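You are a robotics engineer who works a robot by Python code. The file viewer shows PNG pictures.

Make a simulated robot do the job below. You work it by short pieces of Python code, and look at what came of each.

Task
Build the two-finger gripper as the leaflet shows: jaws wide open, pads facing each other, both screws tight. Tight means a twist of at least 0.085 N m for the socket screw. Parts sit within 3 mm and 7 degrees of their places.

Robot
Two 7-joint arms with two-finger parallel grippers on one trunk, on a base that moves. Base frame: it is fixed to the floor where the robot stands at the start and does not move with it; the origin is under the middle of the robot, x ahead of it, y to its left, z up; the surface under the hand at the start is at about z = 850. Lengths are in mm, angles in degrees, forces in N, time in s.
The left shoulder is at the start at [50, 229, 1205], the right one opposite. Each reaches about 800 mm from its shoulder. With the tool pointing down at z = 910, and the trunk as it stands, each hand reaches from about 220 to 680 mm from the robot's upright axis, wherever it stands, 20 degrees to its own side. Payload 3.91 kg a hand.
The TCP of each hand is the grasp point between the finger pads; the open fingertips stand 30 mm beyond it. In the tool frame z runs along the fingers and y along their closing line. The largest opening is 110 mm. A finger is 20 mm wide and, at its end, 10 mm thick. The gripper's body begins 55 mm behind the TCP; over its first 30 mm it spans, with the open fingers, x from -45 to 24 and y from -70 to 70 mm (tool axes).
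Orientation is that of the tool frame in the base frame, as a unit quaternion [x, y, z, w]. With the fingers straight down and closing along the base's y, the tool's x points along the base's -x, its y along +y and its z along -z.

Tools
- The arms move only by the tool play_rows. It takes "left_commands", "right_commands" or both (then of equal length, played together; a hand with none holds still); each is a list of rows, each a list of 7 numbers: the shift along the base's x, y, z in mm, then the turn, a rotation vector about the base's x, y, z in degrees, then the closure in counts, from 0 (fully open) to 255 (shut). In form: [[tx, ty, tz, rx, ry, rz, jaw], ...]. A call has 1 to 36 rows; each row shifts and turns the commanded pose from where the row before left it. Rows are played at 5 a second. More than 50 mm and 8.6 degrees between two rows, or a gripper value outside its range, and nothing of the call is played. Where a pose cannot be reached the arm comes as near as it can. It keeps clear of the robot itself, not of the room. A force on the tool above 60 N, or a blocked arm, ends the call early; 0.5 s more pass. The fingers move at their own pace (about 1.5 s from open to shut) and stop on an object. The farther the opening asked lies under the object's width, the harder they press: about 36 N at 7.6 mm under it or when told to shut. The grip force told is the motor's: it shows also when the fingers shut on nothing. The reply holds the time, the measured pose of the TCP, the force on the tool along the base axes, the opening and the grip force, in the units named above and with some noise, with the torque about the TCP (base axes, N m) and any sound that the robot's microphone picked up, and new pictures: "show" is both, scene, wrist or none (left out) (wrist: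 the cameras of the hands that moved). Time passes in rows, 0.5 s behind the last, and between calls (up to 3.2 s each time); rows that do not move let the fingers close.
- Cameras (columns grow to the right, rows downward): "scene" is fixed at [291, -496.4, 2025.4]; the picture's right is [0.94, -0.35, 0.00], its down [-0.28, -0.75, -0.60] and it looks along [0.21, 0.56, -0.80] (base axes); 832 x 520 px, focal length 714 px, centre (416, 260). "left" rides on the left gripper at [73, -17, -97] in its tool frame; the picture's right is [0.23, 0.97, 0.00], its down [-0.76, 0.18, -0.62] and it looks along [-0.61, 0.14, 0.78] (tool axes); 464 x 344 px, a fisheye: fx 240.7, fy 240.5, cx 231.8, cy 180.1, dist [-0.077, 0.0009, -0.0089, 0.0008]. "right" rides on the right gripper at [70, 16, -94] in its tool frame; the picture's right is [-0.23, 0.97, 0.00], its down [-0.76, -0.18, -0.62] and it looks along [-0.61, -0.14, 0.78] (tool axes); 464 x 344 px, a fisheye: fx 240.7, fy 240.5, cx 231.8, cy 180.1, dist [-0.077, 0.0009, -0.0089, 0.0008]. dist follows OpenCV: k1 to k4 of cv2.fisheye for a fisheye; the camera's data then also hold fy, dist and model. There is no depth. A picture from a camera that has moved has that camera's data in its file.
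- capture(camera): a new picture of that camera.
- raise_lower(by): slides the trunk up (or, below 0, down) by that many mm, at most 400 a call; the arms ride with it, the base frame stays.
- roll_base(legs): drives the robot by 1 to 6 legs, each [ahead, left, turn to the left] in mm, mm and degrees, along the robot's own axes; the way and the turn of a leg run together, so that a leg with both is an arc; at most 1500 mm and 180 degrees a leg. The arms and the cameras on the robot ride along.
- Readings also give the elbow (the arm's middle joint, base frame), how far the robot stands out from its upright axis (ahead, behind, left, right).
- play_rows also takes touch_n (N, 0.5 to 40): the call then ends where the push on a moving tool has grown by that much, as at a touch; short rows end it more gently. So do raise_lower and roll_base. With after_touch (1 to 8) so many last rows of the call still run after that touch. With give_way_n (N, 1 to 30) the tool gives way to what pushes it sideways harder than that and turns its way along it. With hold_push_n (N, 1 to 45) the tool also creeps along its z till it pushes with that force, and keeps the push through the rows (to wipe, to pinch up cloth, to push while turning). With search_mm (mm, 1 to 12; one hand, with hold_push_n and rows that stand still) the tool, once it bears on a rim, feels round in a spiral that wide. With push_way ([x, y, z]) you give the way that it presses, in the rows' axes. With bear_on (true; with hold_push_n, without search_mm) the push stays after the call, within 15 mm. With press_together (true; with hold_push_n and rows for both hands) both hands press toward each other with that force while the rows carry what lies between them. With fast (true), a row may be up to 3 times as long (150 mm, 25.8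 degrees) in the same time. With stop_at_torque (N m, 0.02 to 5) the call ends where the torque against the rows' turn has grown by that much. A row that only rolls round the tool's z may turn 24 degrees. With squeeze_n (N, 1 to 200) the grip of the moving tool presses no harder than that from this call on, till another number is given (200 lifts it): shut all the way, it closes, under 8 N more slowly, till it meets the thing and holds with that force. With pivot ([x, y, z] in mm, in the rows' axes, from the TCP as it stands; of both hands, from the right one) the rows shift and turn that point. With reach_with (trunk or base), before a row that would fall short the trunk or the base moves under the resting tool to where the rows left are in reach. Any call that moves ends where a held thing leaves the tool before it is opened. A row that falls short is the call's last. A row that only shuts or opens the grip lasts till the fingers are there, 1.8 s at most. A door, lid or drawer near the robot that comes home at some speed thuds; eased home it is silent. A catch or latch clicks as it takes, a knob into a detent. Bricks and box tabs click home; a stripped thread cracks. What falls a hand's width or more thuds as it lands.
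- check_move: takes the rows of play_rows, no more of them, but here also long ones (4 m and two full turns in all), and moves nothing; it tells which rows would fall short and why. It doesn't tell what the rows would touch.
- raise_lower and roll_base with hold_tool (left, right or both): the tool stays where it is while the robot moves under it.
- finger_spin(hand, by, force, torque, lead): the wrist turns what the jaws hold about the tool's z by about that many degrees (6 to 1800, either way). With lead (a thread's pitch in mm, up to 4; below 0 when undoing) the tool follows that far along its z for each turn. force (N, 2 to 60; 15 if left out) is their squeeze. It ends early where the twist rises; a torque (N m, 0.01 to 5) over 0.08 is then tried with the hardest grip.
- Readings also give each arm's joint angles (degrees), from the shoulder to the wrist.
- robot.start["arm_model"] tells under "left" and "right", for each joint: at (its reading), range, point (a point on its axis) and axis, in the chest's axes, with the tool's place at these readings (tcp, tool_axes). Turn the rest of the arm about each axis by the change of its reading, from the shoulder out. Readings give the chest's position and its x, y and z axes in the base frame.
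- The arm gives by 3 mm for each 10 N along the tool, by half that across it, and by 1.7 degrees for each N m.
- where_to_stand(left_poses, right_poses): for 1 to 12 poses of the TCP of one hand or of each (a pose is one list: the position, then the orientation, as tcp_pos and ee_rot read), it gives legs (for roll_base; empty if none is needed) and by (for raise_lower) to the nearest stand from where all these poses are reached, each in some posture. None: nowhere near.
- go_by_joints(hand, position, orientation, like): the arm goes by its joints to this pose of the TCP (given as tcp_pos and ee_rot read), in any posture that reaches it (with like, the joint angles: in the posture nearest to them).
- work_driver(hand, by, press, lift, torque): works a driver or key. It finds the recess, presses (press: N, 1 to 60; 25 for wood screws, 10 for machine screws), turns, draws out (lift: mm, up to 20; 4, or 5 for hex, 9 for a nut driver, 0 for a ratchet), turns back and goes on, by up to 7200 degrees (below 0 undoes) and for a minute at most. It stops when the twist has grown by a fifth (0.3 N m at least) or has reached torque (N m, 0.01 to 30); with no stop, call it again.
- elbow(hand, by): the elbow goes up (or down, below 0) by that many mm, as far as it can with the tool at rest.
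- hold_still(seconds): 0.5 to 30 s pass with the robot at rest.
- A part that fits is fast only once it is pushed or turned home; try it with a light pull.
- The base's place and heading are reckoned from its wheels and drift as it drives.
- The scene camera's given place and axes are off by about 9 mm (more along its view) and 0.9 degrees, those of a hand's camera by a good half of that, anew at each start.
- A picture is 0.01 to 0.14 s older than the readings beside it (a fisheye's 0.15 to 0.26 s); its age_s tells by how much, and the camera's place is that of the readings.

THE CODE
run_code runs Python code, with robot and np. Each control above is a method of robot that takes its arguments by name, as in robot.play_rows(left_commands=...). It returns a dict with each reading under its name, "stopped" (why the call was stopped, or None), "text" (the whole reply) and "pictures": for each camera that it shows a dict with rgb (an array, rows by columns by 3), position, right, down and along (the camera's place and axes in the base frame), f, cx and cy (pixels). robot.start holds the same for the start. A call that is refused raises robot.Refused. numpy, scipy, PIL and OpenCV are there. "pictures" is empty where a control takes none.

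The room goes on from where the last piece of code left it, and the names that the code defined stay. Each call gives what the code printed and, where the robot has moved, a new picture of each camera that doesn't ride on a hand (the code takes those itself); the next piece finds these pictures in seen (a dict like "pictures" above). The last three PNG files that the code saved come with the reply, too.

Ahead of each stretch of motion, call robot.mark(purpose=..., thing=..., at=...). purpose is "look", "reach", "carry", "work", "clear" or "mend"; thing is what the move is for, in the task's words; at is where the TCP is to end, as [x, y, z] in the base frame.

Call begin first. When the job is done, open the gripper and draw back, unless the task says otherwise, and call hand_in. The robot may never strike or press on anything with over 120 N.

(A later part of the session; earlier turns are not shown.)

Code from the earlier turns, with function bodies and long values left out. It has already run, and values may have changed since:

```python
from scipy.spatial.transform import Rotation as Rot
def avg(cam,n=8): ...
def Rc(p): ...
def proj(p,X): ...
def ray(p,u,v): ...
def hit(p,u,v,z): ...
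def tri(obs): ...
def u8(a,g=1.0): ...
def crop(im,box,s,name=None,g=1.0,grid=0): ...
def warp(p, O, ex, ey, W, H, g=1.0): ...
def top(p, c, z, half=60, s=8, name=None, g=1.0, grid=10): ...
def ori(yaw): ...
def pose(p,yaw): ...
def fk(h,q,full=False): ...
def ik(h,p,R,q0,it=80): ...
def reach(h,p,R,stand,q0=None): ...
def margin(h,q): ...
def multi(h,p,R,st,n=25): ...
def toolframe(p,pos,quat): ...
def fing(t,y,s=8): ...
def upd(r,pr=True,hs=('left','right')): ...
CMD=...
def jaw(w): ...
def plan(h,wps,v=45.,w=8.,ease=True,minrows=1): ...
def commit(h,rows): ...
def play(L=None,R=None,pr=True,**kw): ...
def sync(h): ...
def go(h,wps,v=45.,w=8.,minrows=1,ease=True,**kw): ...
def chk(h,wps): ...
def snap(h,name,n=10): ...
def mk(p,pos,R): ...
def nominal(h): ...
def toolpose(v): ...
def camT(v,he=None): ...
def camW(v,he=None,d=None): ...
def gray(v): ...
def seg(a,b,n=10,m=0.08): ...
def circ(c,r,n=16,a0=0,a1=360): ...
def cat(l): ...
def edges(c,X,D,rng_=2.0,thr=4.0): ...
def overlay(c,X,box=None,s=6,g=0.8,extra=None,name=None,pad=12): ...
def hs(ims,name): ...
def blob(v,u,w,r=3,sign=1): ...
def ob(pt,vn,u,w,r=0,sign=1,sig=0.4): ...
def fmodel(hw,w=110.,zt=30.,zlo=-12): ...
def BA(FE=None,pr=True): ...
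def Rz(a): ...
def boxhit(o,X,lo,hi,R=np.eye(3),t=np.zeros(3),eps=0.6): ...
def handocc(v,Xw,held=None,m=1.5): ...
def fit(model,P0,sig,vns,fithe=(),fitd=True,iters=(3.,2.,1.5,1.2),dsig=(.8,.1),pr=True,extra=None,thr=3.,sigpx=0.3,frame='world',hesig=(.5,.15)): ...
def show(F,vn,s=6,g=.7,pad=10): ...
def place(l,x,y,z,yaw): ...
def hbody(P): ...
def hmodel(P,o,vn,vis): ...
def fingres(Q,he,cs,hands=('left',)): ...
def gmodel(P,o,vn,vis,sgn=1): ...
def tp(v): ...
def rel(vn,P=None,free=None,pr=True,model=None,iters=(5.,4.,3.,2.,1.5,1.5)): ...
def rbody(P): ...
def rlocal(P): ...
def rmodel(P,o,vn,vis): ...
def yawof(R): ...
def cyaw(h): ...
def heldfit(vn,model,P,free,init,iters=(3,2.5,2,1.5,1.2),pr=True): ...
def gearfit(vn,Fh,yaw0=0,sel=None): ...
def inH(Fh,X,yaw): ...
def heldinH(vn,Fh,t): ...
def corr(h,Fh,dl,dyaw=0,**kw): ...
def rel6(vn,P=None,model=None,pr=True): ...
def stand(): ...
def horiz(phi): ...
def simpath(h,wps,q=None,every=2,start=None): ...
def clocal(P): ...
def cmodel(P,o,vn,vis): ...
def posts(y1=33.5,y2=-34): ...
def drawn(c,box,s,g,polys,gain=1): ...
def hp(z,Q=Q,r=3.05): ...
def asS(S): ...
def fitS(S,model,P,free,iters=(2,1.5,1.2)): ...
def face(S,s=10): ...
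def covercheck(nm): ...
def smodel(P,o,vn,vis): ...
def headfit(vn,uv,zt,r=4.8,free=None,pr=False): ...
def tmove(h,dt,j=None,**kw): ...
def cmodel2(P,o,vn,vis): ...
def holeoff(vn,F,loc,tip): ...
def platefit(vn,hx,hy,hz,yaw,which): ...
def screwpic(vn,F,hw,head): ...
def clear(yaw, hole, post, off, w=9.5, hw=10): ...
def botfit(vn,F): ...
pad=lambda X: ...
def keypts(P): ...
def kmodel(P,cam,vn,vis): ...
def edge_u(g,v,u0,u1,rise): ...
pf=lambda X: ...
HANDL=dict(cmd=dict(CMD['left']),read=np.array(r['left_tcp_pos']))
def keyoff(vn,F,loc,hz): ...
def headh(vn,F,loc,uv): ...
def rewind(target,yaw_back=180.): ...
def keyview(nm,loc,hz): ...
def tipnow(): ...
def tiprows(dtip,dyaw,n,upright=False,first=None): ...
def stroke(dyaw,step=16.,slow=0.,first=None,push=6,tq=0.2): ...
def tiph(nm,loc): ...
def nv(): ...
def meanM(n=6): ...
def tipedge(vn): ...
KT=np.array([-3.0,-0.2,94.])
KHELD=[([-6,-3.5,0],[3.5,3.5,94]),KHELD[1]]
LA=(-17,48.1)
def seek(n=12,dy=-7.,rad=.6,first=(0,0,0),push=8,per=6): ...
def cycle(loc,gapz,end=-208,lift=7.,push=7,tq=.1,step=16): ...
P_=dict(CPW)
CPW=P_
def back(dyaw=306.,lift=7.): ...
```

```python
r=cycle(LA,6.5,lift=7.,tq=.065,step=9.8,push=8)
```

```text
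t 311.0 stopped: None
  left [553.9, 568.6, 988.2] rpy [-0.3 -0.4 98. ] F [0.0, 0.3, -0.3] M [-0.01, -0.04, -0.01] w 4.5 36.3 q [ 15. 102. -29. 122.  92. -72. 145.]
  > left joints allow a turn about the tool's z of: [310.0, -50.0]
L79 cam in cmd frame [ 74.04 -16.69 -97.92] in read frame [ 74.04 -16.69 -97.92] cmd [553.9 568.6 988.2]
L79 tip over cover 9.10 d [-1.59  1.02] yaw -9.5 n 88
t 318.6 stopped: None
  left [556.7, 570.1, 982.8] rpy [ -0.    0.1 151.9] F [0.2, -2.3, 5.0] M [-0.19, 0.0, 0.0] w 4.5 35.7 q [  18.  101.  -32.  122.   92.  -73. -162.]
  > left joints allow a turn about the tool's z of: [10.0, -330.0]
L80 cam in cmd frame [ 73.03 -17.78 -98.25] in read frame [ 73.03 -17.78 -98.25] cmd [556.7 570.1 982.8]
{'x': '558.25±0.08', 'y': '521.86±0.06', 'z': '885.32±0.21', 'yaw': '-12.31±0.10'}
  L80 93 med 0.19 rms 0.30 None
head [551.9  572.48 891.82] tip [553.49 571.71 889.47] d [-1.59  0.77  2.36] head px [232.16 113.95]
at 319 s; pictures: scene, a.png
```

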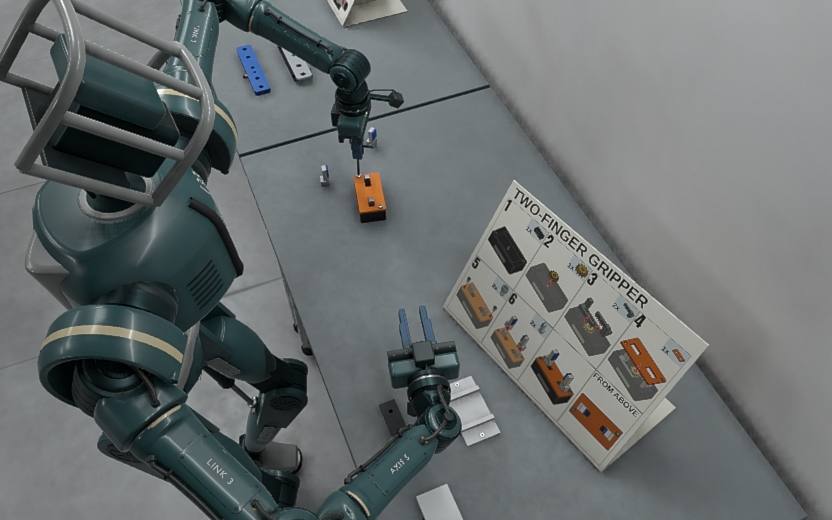

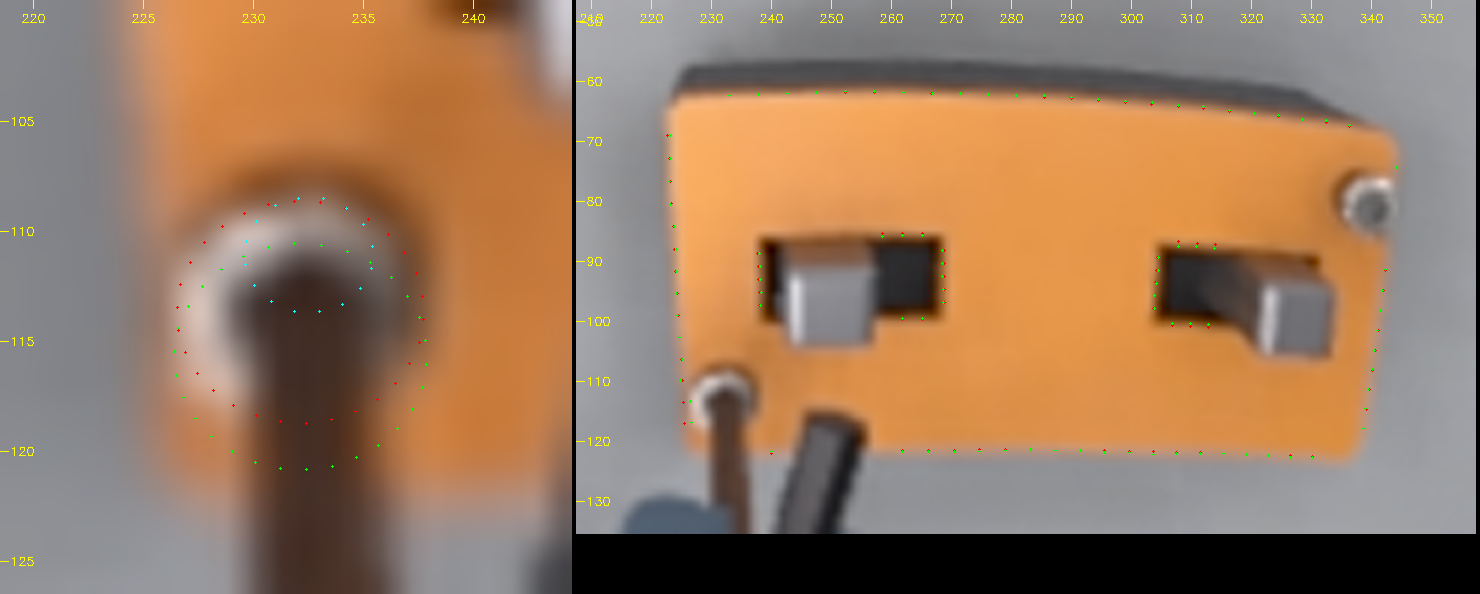

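```python
back(246.,7.)
F,d=tiph(nv(),LA);f=np.r_[np.clip(d[:2]*.7,-1.2,1.2),-1.5]
r=stroke(-204,slow=204,first=f,push=9,tq=.07)
meanM(3)
F,d=keyview(nv(),LA,6)
```

```text
t 321.7 stopped: None
  left [550.9, 571.2, 988.0] rpy [-0.3 -0.3 37.9] F [-0.4, 0.4, 0.9] M [0.02, 0.01, 0.02] w 4.5 35.8 q [ 16. 104. -31. 123.  94. -70.  84.]
  > left joints allow a turn about the tool's z of: [250.0, -90.0]
L81 cam in cmd frame [ 74.43 -16.9  -96.43] in read frame [ 74.43 -16.9  -96.43] cmd [550.9 571.2 988. ]
L81 tip over cover 7.58 d [-0.64  0.36] yaw -9.6 n 91
t 329.1 stopped: None
  left [555.9, 573.4, 986.6] rpy [   0.4    0.3 -166.2] F [-0.3, -0.5, 8.2] M [-0.06, 0.15, 0.01] w 4.5 36.3 q [  19.  102.  -33.  122.   93.  -71. -121.]
  > left joints allow a turn about the tool's z of: [50.0, -290.0]
M [-0.03  0.12  0.  ] [0.01 0.01 0.  ] F [-1.   -0.07  8.07]
L82 cam in cmd frame [ 71.42 -17.69 -96.65] in read frame [ 71.14 -17.59 -96.7 ] cmd [555.9 573.4 986.6]
{'x': '558.94±0.07', 'y': '521.68±0.10', 'z': '885.36±0.23', 'yaw': '-9.81±0.10'}
  L82 87 med 0.10 rms 0.30 None
head [550.39 571.97 891.36] tip [551.33 571.33 891.67] d [-0.94  0.65 -0.31] head px [231.37 111.54]
at 331 s; pictures: scene, a.png
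```

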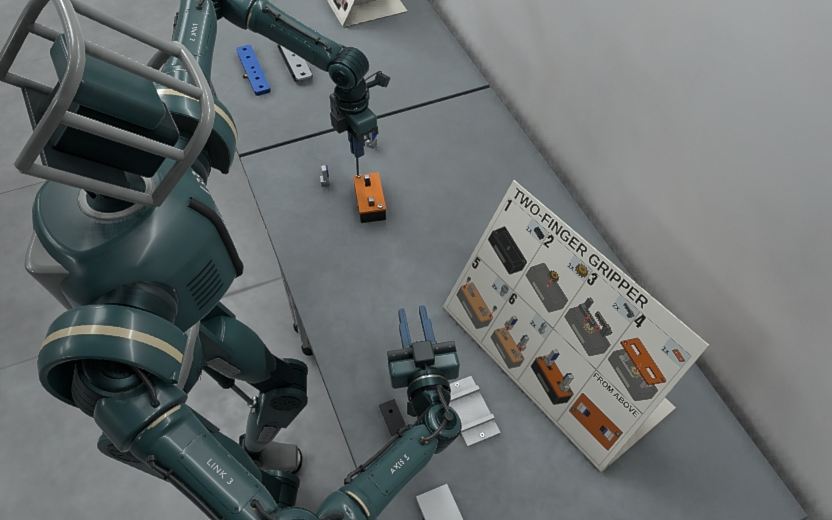

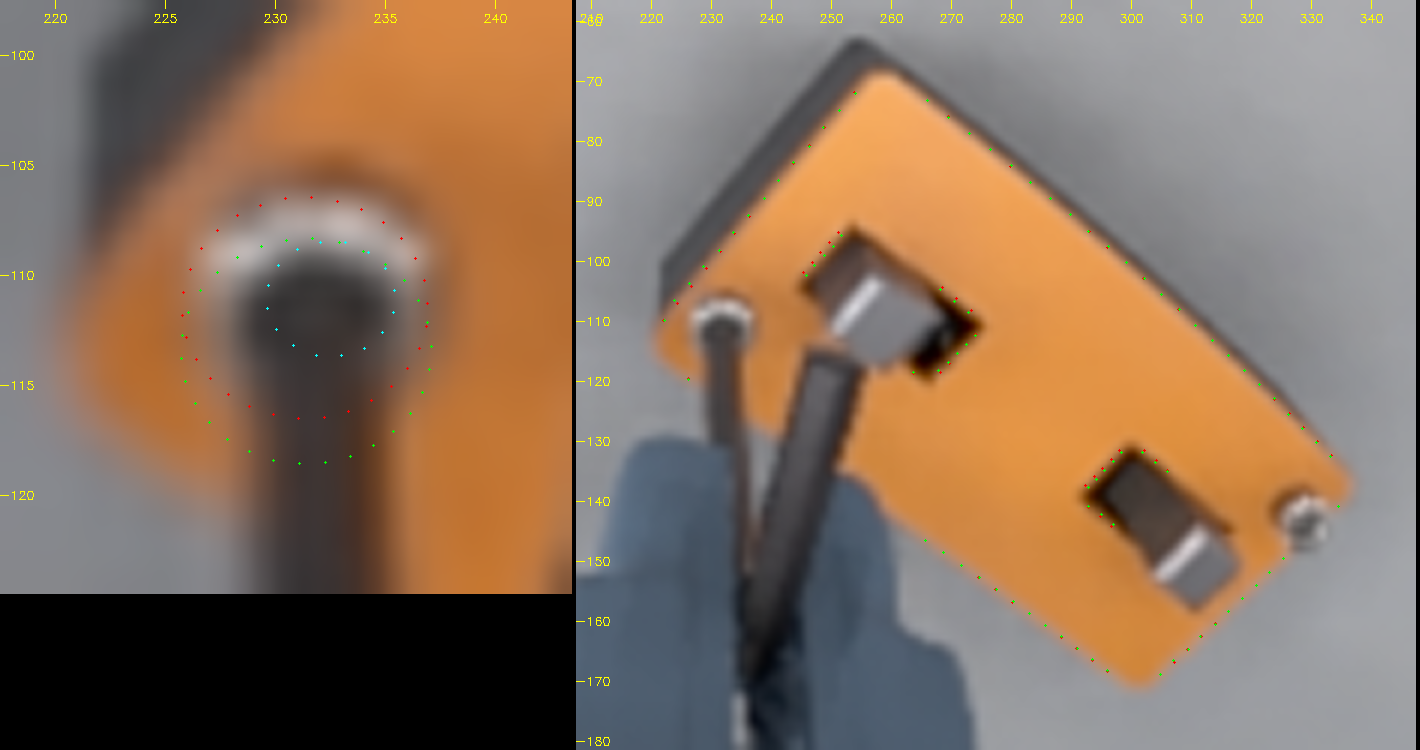

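```python
robot.mark(purpose='mend',thing='socket screw',at=[551,571,988])
back(190.,4.5)
nm=nv();F,d=keyview(nm,LA,6);tipedge(nm)
```

```text
t 333.2 stopped: None
  left [551.7, 571.5, 986.7] rpy [-0.5  0.3 23.9] F [-0.1, 0.1, 0.1] M [0.0, 0.02, 0.01] w 4.5 35.8 q [ 16. 104. -32. 123.  94. -70.  69.]
  > left joints allow a turn about the tool's z of: [240.0, -100.0]
L83 cam in cmd frame [ 75.23 -17.02 -98.  ] in read frame [ 75.23 -17.02 -98.  ] cmd [551.7 571.5 986.7]
{'x': '563.15±0.10', 'y': '523.48±0.07', 'z': '885.91±0.26', 'yaw': '-8.19±0.09'}
  L83 84 med 0.10 rms 0.22 None
head [553.17 573.51 891.91] tip [553.05 572.02 893.28] d [ 0.12  1.49 -1.37] head px [233.83 111.56]
L83
[[141 135 129 131 132 132 129 129 132 136 137]
 [140 134 128 119 112 107 102 105 113 123 131]
 [139 131 114  79  59  57  62  62  67  84 110]
 [139 118  79  68  72  84 106  98  86  84  91]
 [135 111  82 128 156 164 179 172 164 158 125]
 [131 122 136 194 212 200 199 195 204 223 186]
 [131 151 204 222 197 154 141 134 161 219 226]
 [135 160 214 200 168 139 130 116 115 150 204]
 [138 154 192 156 116  95 105 109  98 107 189]
 [140 144 157 110  65  49  68  82  91 123 193]
 [145 138 122  70  33  28  41  69 117 178 208]
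 [154 140 102  54  29  31  51 107 169 214 199]
 [158 142  96  52  32  34  44  80 129 171 162]]
at 333 s; pictures: scene, a.png
```

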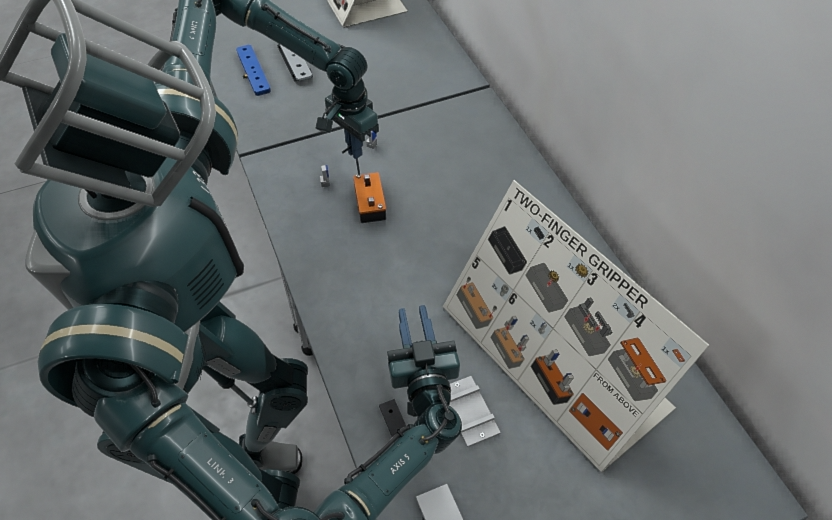

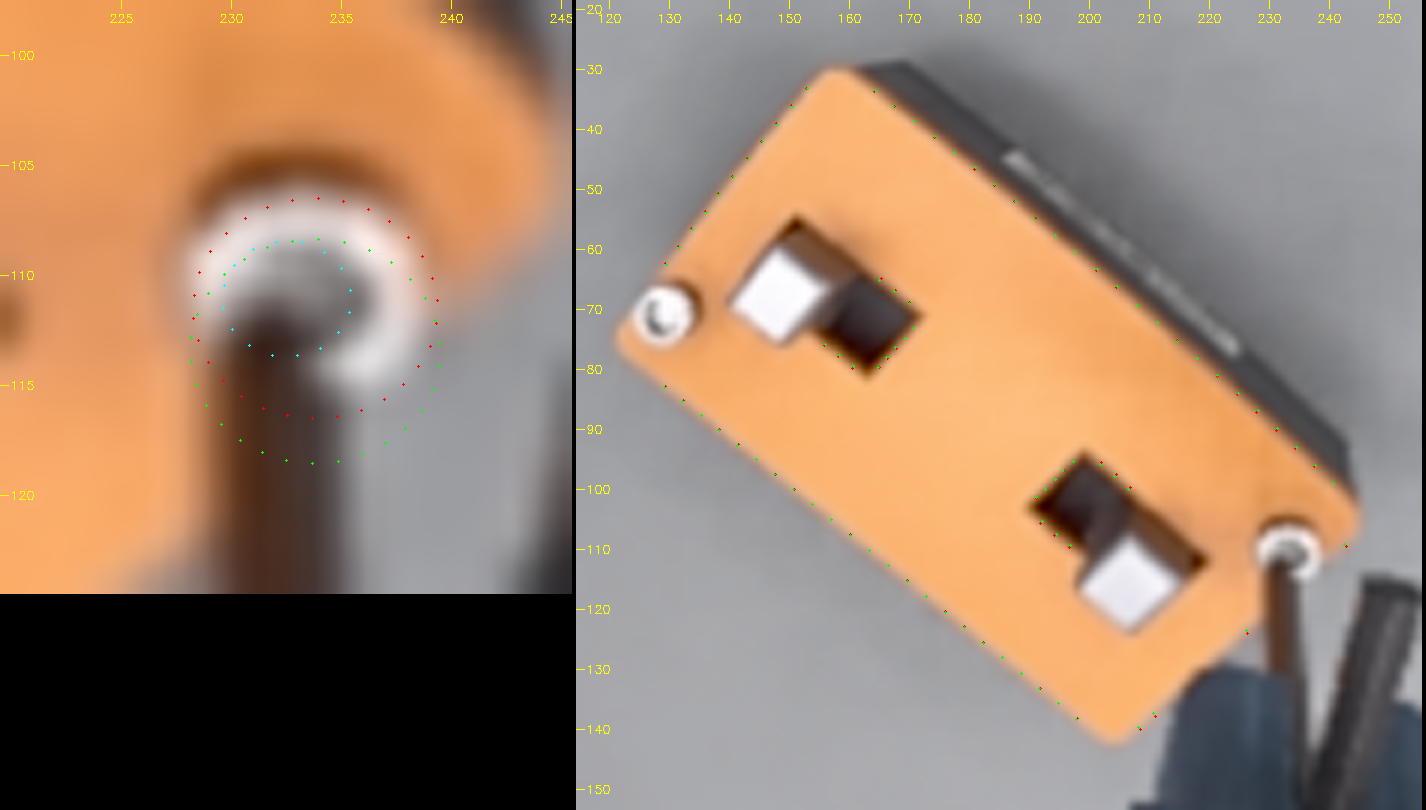

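```python
KT=np.array([-5.3,-0.2,94.]);KHELD=[([-8.5,-3.5,0],[3.5,3.5,94]),KHELD[1]]
sync('left');c=CMD['left'];piv=c['R'].apply(KT)
Rq,_=Rot.align_vectors([[0,0,-1.]],[piv/np.linalg.norm(piv)]);rv=np.degrees(Rq.as_rotvec());print(rv)
r=play(L=[[-1.2,-.15,.6,*map(float,rv/2),255],[-1.2,-.15,0,*map(float,rv/2),255]],pivot=[float(x) for x in piv])
nm=nv();F,d=keyview(nm,LA,6);tipedge(nm)
```

```text
[-0.59  2.89  0.  ]
t 333.9 stopped: None
  left [553.6, 571.6, 987.3] rpy [ 0.   2.9 23.8] F [-0.4, 0.5, 0.1] M [0.01, -0.01, -0.02] w 4.5 35.8 q [ 16. 102. -30. 120.  96. -73.  68.]
  > left joints allow a turn about the tool's z of: [240.0, -130.0]
L84 cam in cmd frame [ 75.44 -15.18 -98.49] in read frame [ 75.44 -15.18 -98.49] cmd [553.6 571.6 987.3]
{'x': '559.92±0.08', 'y': '523.11±0.07', 'z': '885.81±0.23', 'yaw': '-9.62±0.09'}
  L84 87 med 0.11 rms 0.19 None
head [551.19 573.38 891.81] tip [551.42 573.74 894.14] d [-0.23 -0.37 -2.34] head px [231.71 112.12]
L84
[[122 119 117 125 131 132 131 133 134 135 142]
 [122 117 112 115 118 120 126 132 135 136 142]
 [121 111  96  88  82  87 110 126 134 138 141]
 [108  88  80  81  81  80  84  92 110 135 142]
 [ 94  98 135 154 157 148 128 108 103 118 136]
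 [114 157 207 221 215 199 188 166 132 102 126]
 [168 226 240 216 185 168 194 210 185 126 127]
 [193 230 220 149  93  74 108 175 219 203 163]
 [201 209 198 137  75  32  62 153 224 231 180]
 [197 179 146 112  71  33  59 144 217 235 183]
 [187 157  84  49  35  26  59 139 209 229 177]
 [179 164  85  35  25  27  57 129 189 203 160]
 [167 157 103  54  31  31  45  85 130 157 141]]
at 334 s; pictures: scene, a.png
```

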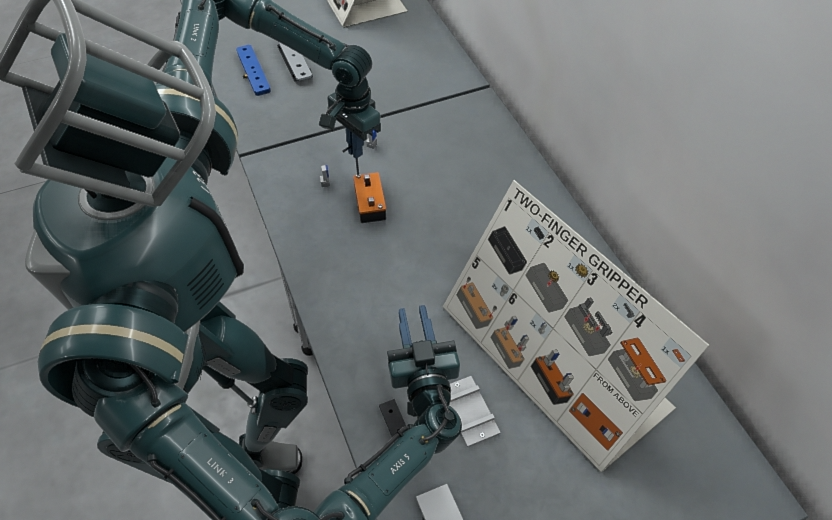

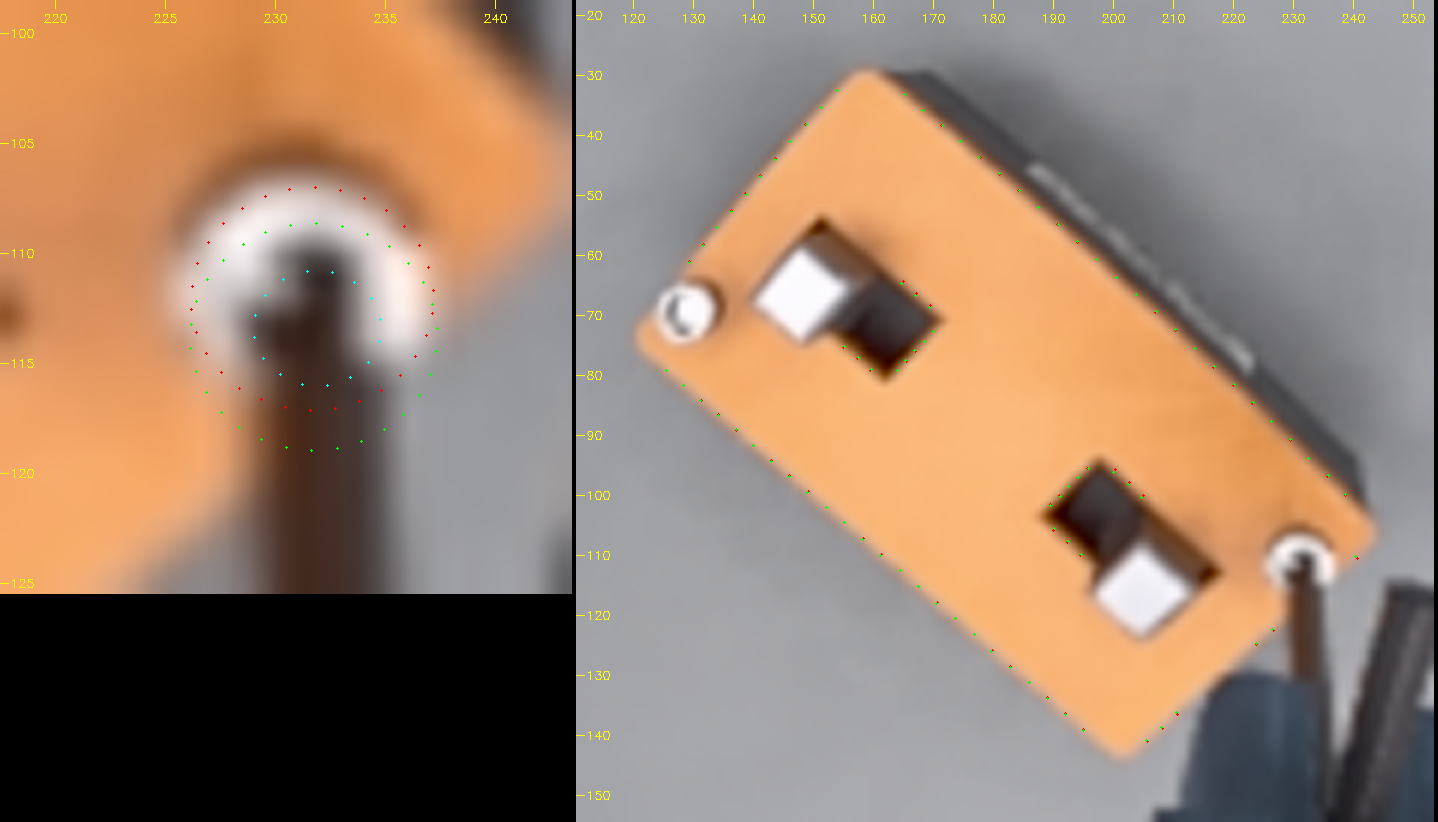

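```python
def vturn(n,dy,first=None,still=0,push=6,tq=.07):
    piv=CMD['left']['R'].apply(KT);rows=[]
    if first is not None: rows.append([*map(float,first),0,0,0,255])
    rows+=[[0,0,0,0,0,0,255]]*still+[[0,0,0,0,0,float(dy),255]]*n
    return play(L=rows,hold_push_n=push,stop_at_torque=tq,pivot=[float(x) for x in piv])
robot.mark(purpose='work',thing='socket screw',at=[553,571,982.5])
r=vturn(18,-5.5,first=[-.5,-.8,-1.5],push=7)
meanM(3)
nm=nv();F,d=keyview(nm,LA,6)
```

```text
t 338.1 stopped: None
  left [551.3, 571.7, 982.5] rpy [  0.3   2.8 -74.9] F [-0.6, -0.2, 6.4] M [0.02, 0.06, 0.01] w 4.5 36.1 q [ 15. 101. -29. 122.  90. -75. -26.]
  > left joints allow a turn about the tool's z of: [140.0, -190.0]
M [ 0.03  0.05 -0.01] [0.02 0.01 0.02] F [-0.37  0.23  6.57]
L85 cam in cmd frame [ 73.38 -16.51 -98.09] in read frame [ 73.38 -16.71 -98.09] cmd [551.3 571.7 982.5]
{'x': '562.15±0.08', 'y': '521.38±0.20', 'z': '887.32±0.36', 'yaw': '-9.91±0.12'}
  L85 39 med 0.10 rms 0.14 None
head [553.68 571.69 893.32] tip [553.85 571.04 888.97] d [-0.17  0.65  4.35] head px [232.22 114.47]
at 340 s; pictures: scene, a.png
```

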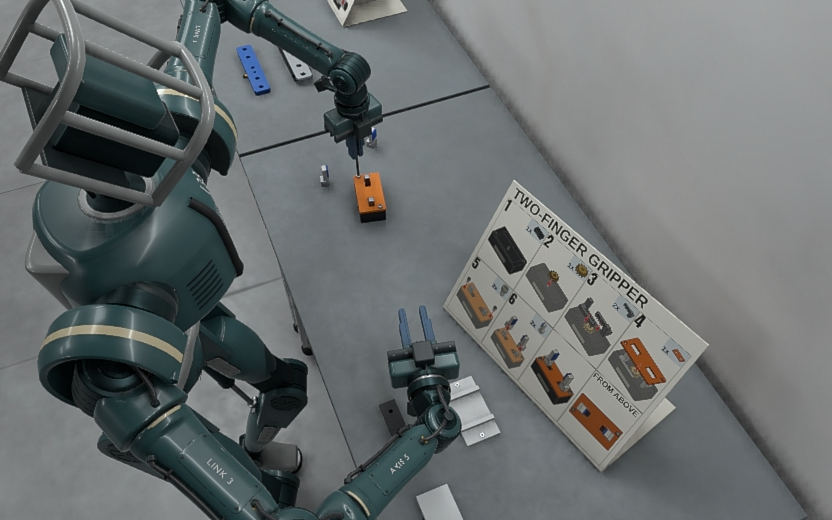

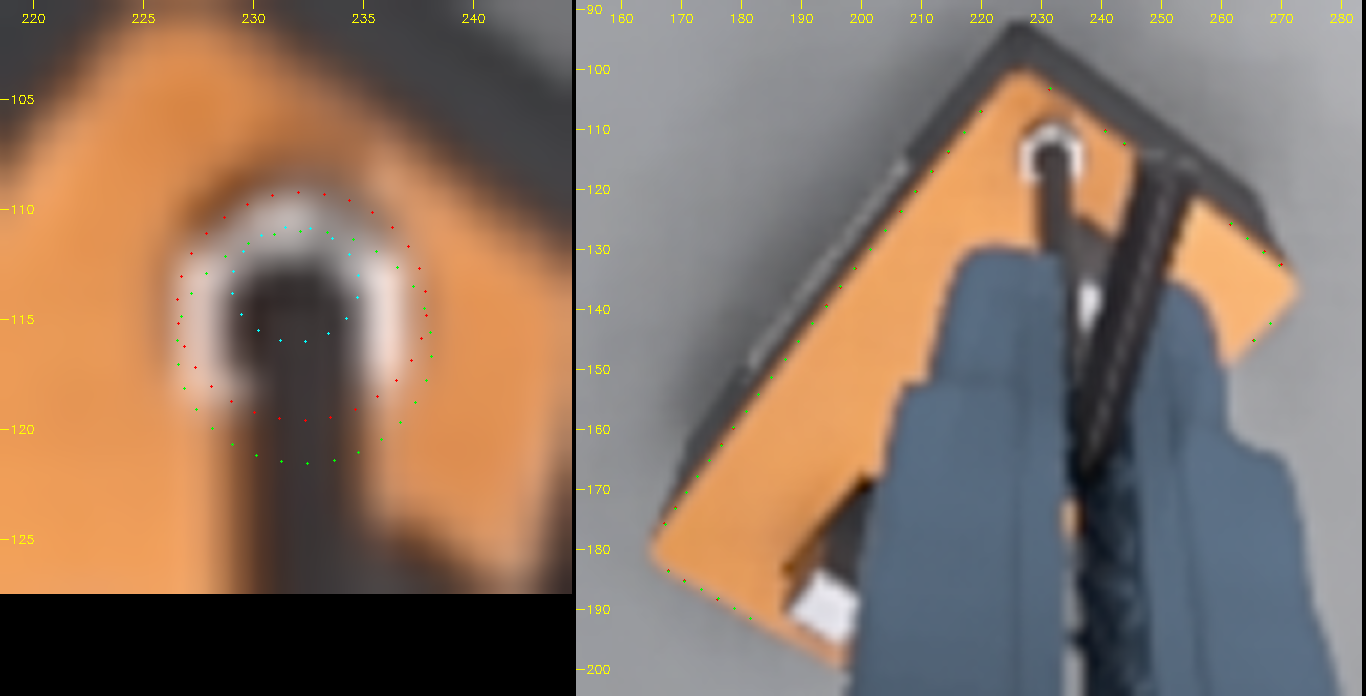

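```python
r=vturn(25,-5.,push=10)
meanM(3)
nm=nv();F,d=keyview(nm,LA,6)
```

```text
t 342.5 stopped: stopped in row 6 (left hand): the torque grew by the amount asked; the commanded pose is now the measured one
  left [551.5, 571.8, 982.5] rpy [  0.6   2.9 -99.8] F [-1.2, -1.5, 2.2] M [-0.04, 0.01, -0.02] w 4.5 35.5 q [ 15. 102. -30. 123.  89. -73. -51.]
  > left joints allow a turn about the tool's z of: [120.0, -220.0]
  > stopped in row 6 (left hand): the torque grew by the amount asked; the commanded pose is now the measured one
M [-0.07  0.05  0.03] [0.02 0.02 0.01] F [-0.93 -1.    2.67]
L86 cam in cmd frame [ 74.05 -15.99 -98.16] in read frame [ 73.88 -16.23 -98.26] cmd [551.5 571.8 982.5]
{'x': '561.96±0.29', 'y': '520.75±0.31', 'z': '886.38±0.66', 'yaw': '-10.17±0.40'}
  L86 26 med 0.11 rms 0.35 None
head [553.72 571.09 892.38] tip [553.83 570.62 889.09] d [-0.11  0.47  3.29] head px [231.91 114.23]
at 344 s; pictures: scene, a.png
```

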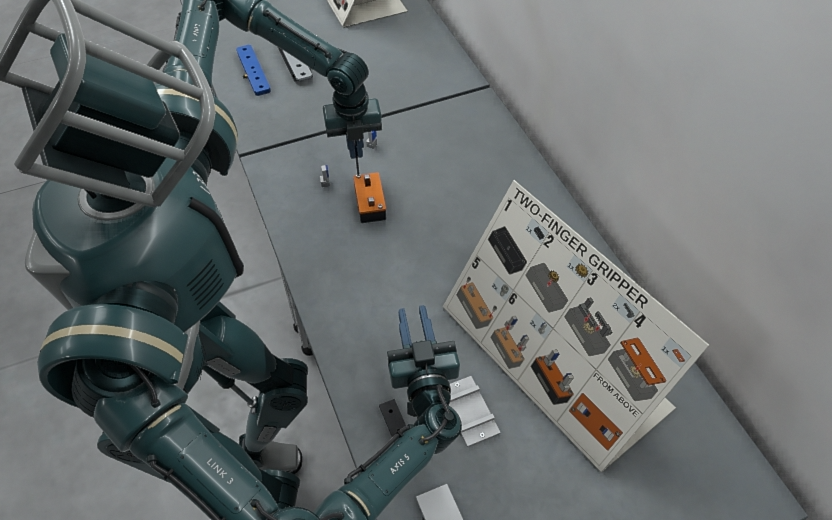

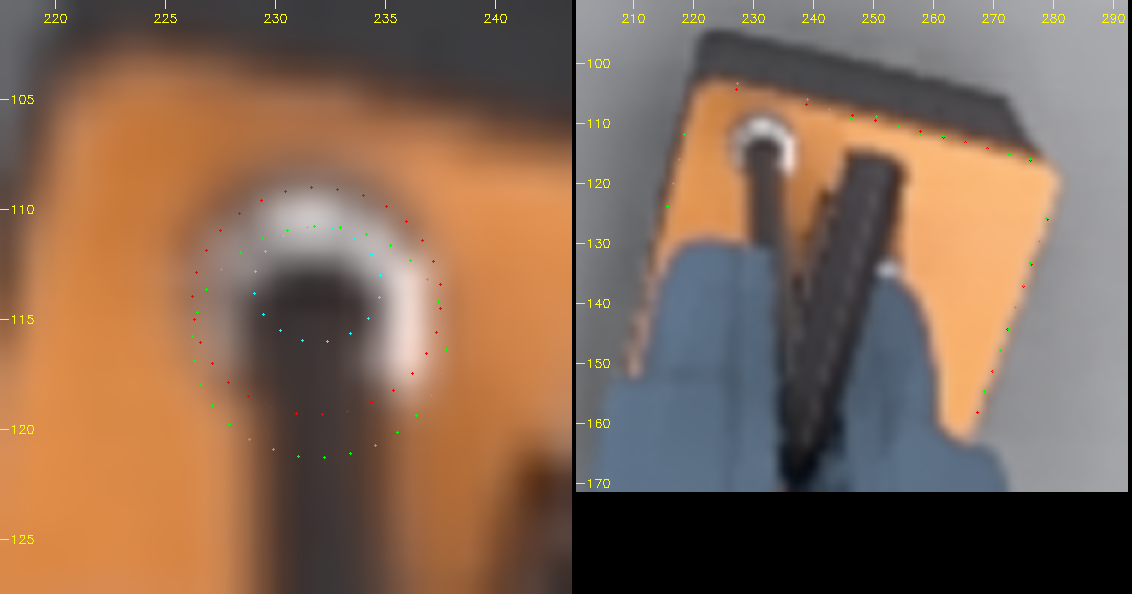

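```python
r=vturn(6,-1.3,still=4,push=18,tq=.22)
meanM(3)
nm=nv();F,d=keyview(nm,LA,6)
```

```text
t 346.4 stopped: None
  left [551.8, 571.7, 982.4] rpy [   0.8    3.1 -107.2] F [-3.2, 0.3, 17.6] M [-0.04, 0.19, 0.09] w 4.5 36.1 q [ 15. 102. -31. 124.  89. -72. -58.]
  > left joints allow a turn about the tool's z of: [110.0, -230.0]
M [-0.01  0.23  0.02] [0.01 0.03 0.01] F [-3.4  -0.17 18.03]
L87 cam in cmd frame [ 73.86 -14.26 -97.69] in read frame [ 73.23 -18.7  -97.01] cmd [551.8 571.7 982.4]
{'x': '561.10±0.31', 'y': '520.96±0.40', 'z': '885.66±0.91', 'yaw': '-10.92±0.42'}
  L87 26 med 0.30 rms 0.44 None
head [553.52 571.4  891.66] tip [554.02 570.71 888.21] d [-0.5   0.7   3.44] head px [231.36 114.08]
at 348 s; pictures: scene, a.png
```

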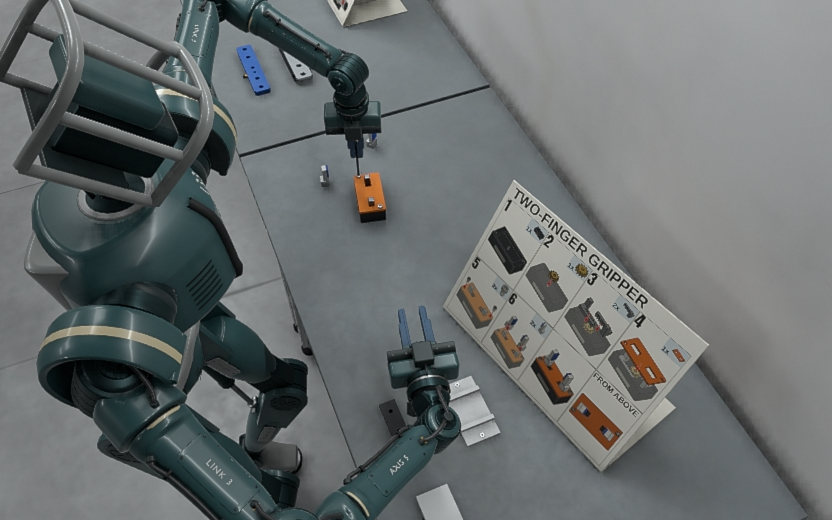

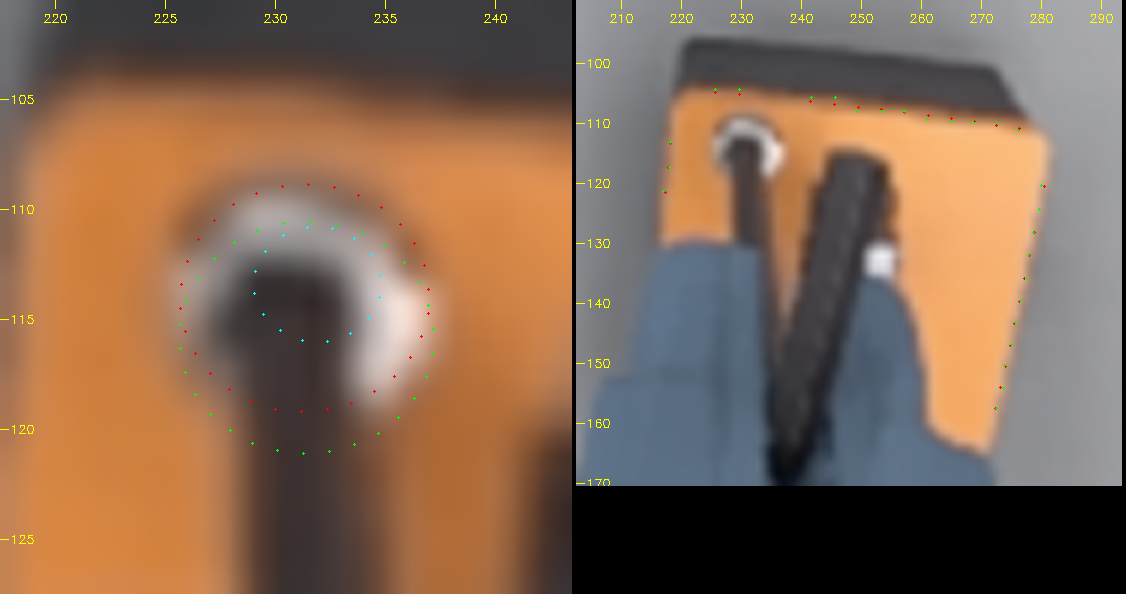

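```python
r=vturn(26,-3.,first=[-.8,0,0],push=18,tq=.15)
meanM(4)
nm=nv();F,d=keyview(nm,LA,6)
```

```text
t 354.1 stopped: stopped in row 14 (left hand): the torque grew by the amount asked; the commanded pose is now the measured one
  left [552.9, 573.0, 982.9] rpy [   0.8    3.5 -143.6] F [-1.0, -0.7, 1.2] M [-0.04, 0.03, 0.08] w 4.5 36.0 q [ 16. 105. -33. 124.  89. -68. -94.]
  > left joints allow a turn about the tool's z of: [70.0, -260.0]
  > stopped in row 14 (left hand): the torque grew by the amount asked; the commanded pose is now the measured one
M [-0.06  0.07  0.07] [0.01 0.02 0.03] F [-0.53 -1.3   2.17]
L88 cam in cmd frame [ 72.63 -16.6  -96.3 ] in read frame [ 72.31 -16.19 -96.51] cmd [552.9 573.  982.9]
{'x': '560.67±0.06', 'y': '520.99±0.22', 'z': '886.84±0.54', 'yaw': '-10.70±0.12'}
  L88 56 med 0.12 rms 0.33 None
head [552.9  571.41 892.84] tip [553.93 570.28 887.5 ] d [-1.03  1.13  5.35] head px [230.31 115.33]
at 356 s; pictures: scene, a.png
```

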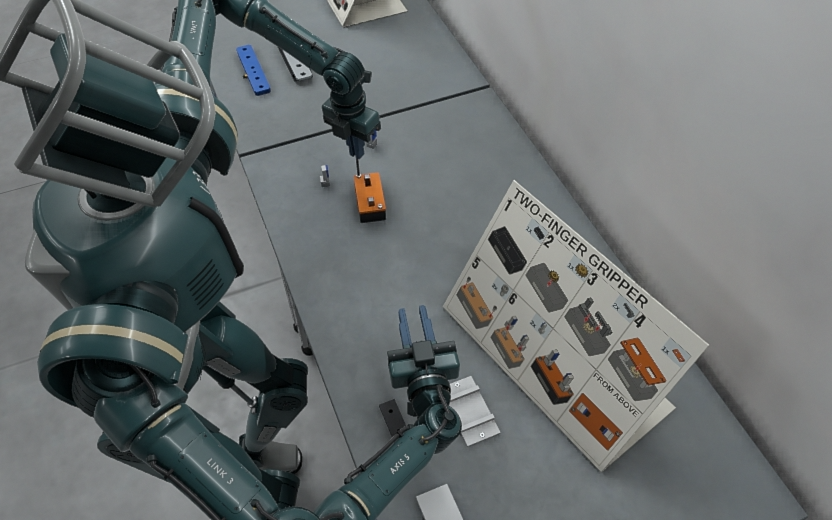

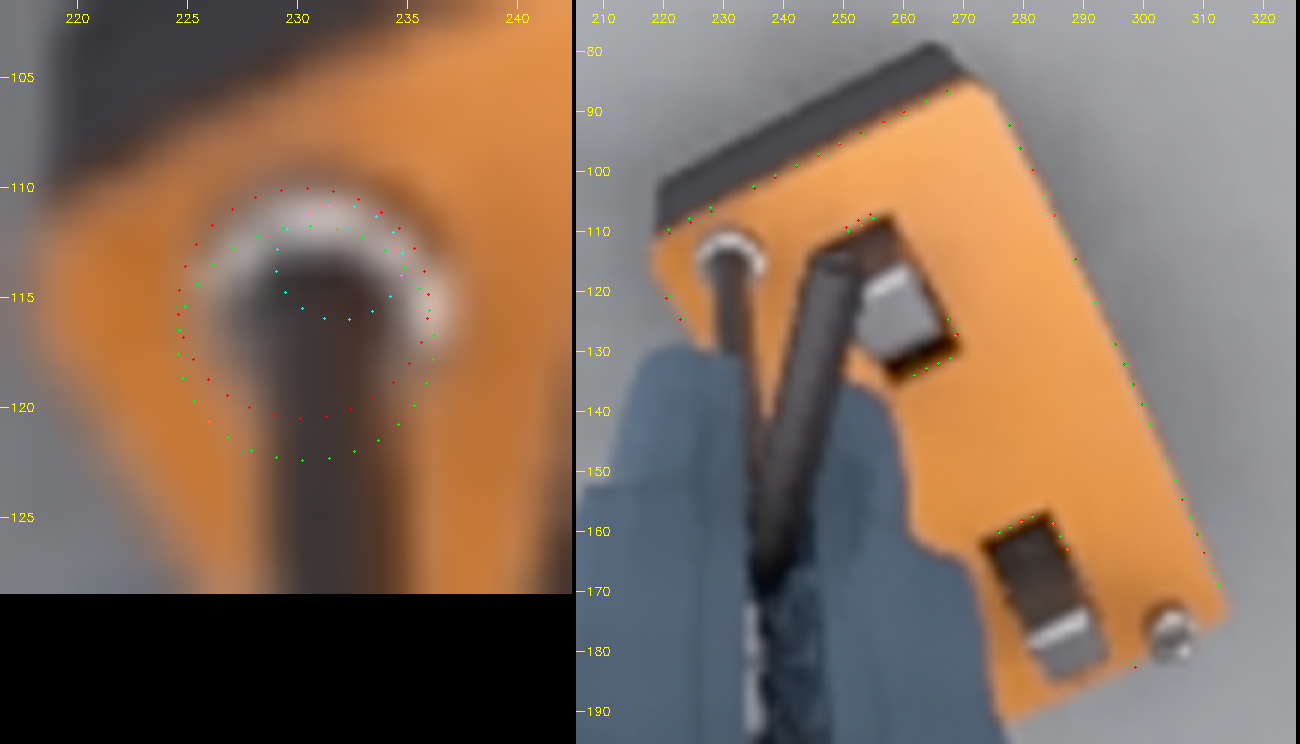

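```python
r=vturn(4,-1.1,still=4,push=19,tq=.22)
meanM(4)
nm=nv();F,d=keyview(nm,LA,6)
```

```text
t 358.8 stopped: None
  left [554.7, 572.9, 983.2] rpy [   0.8    3.7 -147.5] F [-2.2, 1.0, 19.2] M [0.03, 0.11, 0.16] w 5.0 35.9 q [ 16. 104. -32. 124.  89. -68. -99.]
  > left joints allow a turn about the tool's z of: [70.0, -270.0]
M [0.07 0.15 0.1 ] [0.01 0.02 0.04] F [-2.32  0.55 20.18]
L89 cam in cmd frame [ 71.99 -16.65 -98.32] in read frame [ 71.84 -17.26 -98.24] cmd [554.7 572.9 983.2]
{'x': '560.00±0.06', 'y': '521.41±0.19', 'z': '889.00±0.46', 'yaw': '-11.05±0.12'}
  L89 57 med 0.10 rms 0.28 None
head [552.53 571.87 895.  ] tip [554.87 571.06 889.53] d [-2.34  0.81  5.48] head px [229.46 116.72]
at 361 s; pictures: scene, a.png
```

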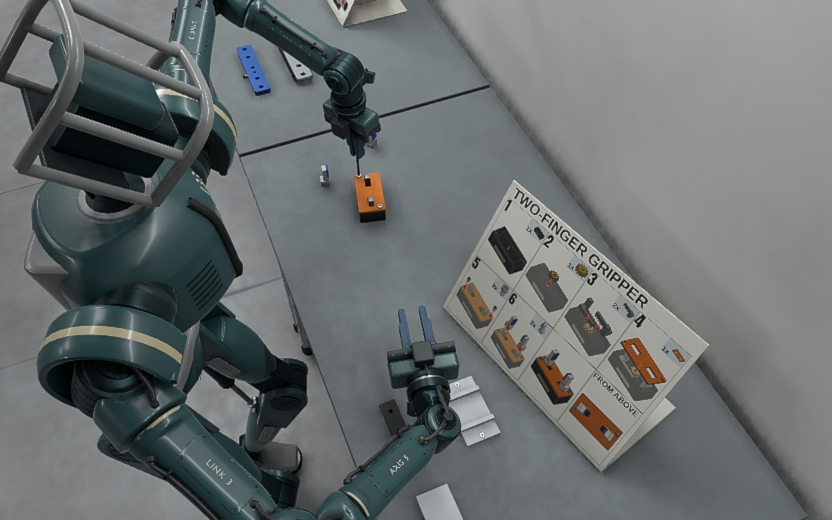

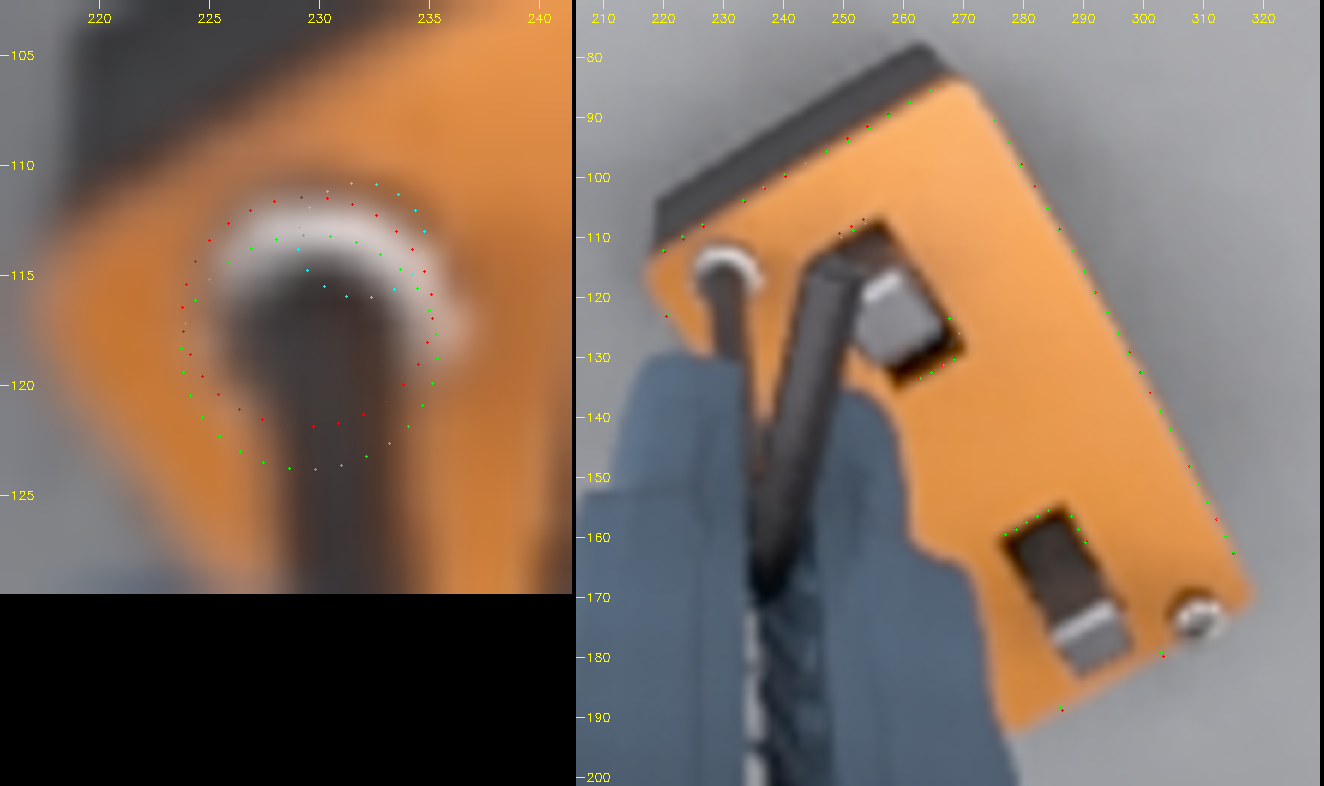

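```python
meanM(4)
r=vturn(7,-1.5,push=21,tq=.2)
Ms=[]
for i in range(6):
    r=robot.hold_still(seconds=0.5);upd(r,False);Ms.append(r['left_moment'][2])
print(Ms,r['left_force'],r['left_gripper_width'])
nm=nv();F,d=keyview(nm,LA,6)
```

```text
M [0.09 0.16 0.09] [0.02 0.02 0.02] F [-2.12  0.72 19.55]
t 365.7 stopped: None
  left [555.0, 573.3, 981.6] rpy [   0.7    3.5 -157.9] F [-3.2, -0.7, 20.4] M [0.04, 0.02, 0.21] w 5.0 36.4 q [  16.  105.  -33.  124.   90.  -67. -110.]
  > left joints allow a turn about the tool's z of: [60.0, -280.0]
[0.18, 0.12, 0.09, 0.11, 0.11, 0.07] [-0.2, 0.5, 19.0] 4.9
L90 cam in cmd frame [ 73.34 -17.01 -98.13] in read frame [ 72.99 -17.12 -98.12] cmd [555.  573.3 981.6]
{'x': '559.80±0.07', 'y': '521.66±0.14', 'z': '886.56±0.32', 'yaw': '-11.62±0.12'}
  L90 68 med 0.11 rms 0.33 None
head [552.83 572.2  892.56] tip [556.01 571.8  887.82] d [-3.18  0.4   4.74] head px [229.55 117.86]
at 369 s; pictures: scene, a.png
```

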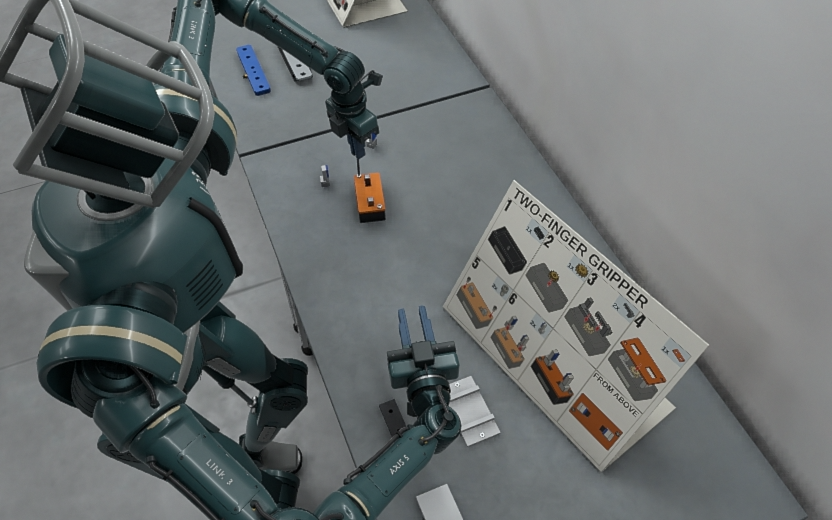

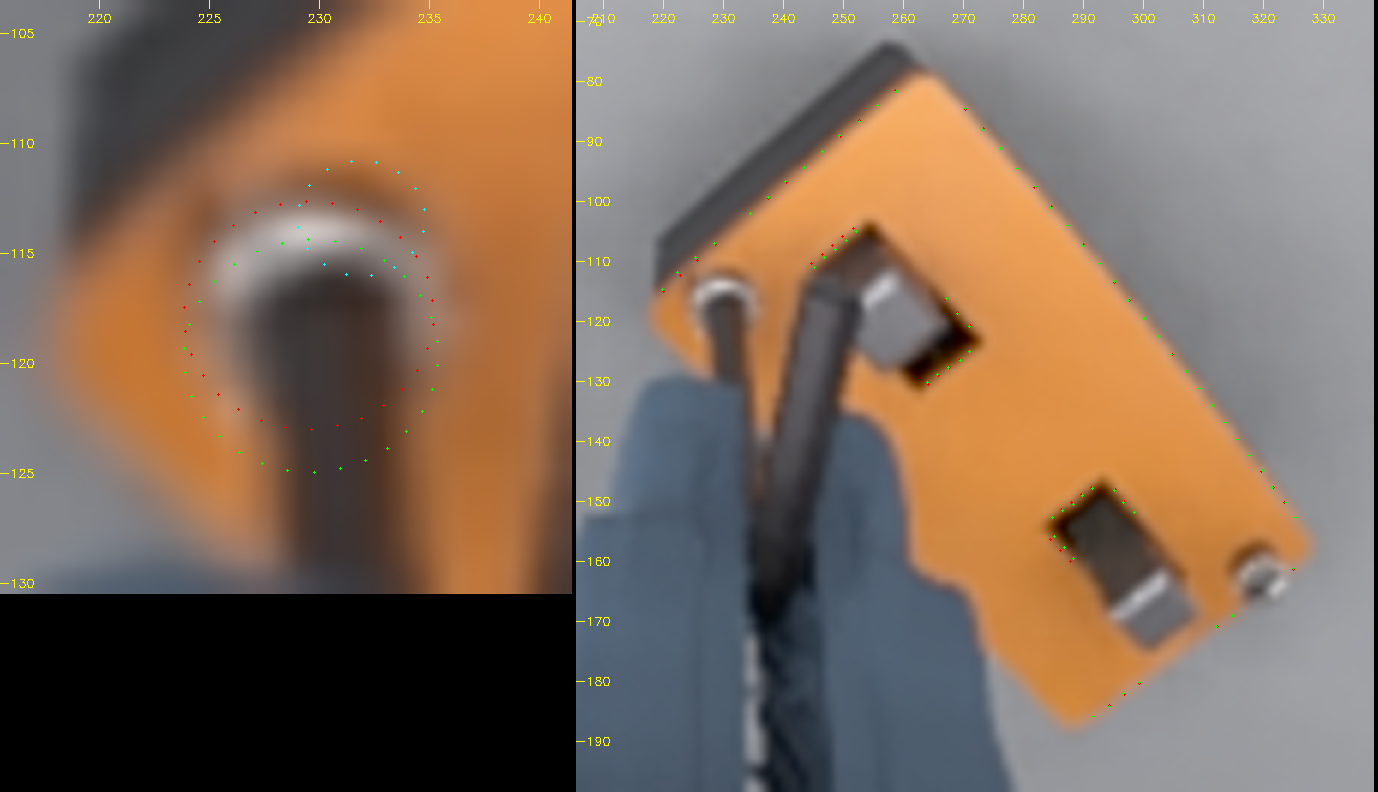

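```python
KT=np.array([-8.,-0.3,94.]);sync('left');CMD['left']['p']=CMD['left']['p']-[0,0,8.5]
Rh=ori(-10)*Rot.from_euler('y',4.7,degrees=True);print(Rh.apply(KT),ori(-10).apply([-.7,-.2,94]))
c=CMD['left'];p=c['p'];R1=Rot.from_euler('z',3,degrees=True)*c['R']
Rmid=ori(-85)*Rot.from_euler('y',4.5,degrees=True)
wps=[(p+[0,0,18],R1,None),(p+[0,0,45],None,None),([545,400,1065],Rmid,None),([526,172,1071.5],Rh,None)]
rows=[[0,0,8.,0,0,3.,255],[0,0,8.,0,0,0,255]]
sv=dict(c);commit('left',rows);r2=plan('left',wps[1:],v=40,w=8.);CMD['left'].update(sv)
print(len(r2),robot.check_move(left_commands=rows+r2)['text']);print(HANDL)
```

```text
[  0.21  -0.34 -94.34] [  0.65  -0.32 -94.  ]
20 every row is in reach
{'cmd': {'p': array([ 519.19,  130.28, 1074.5 ]), 'R': Rotation.from_matrix(array([[-0.98,  0.17,  0.  ],
                            [ 0.17,  0.98,  0.  ],
                            [-0.  ,  0.  , -1.  ]])), 'j': 255}, 'read': array([ 519. ,  131.7, 1071.5])}
at 369 s; pictures: scene
```

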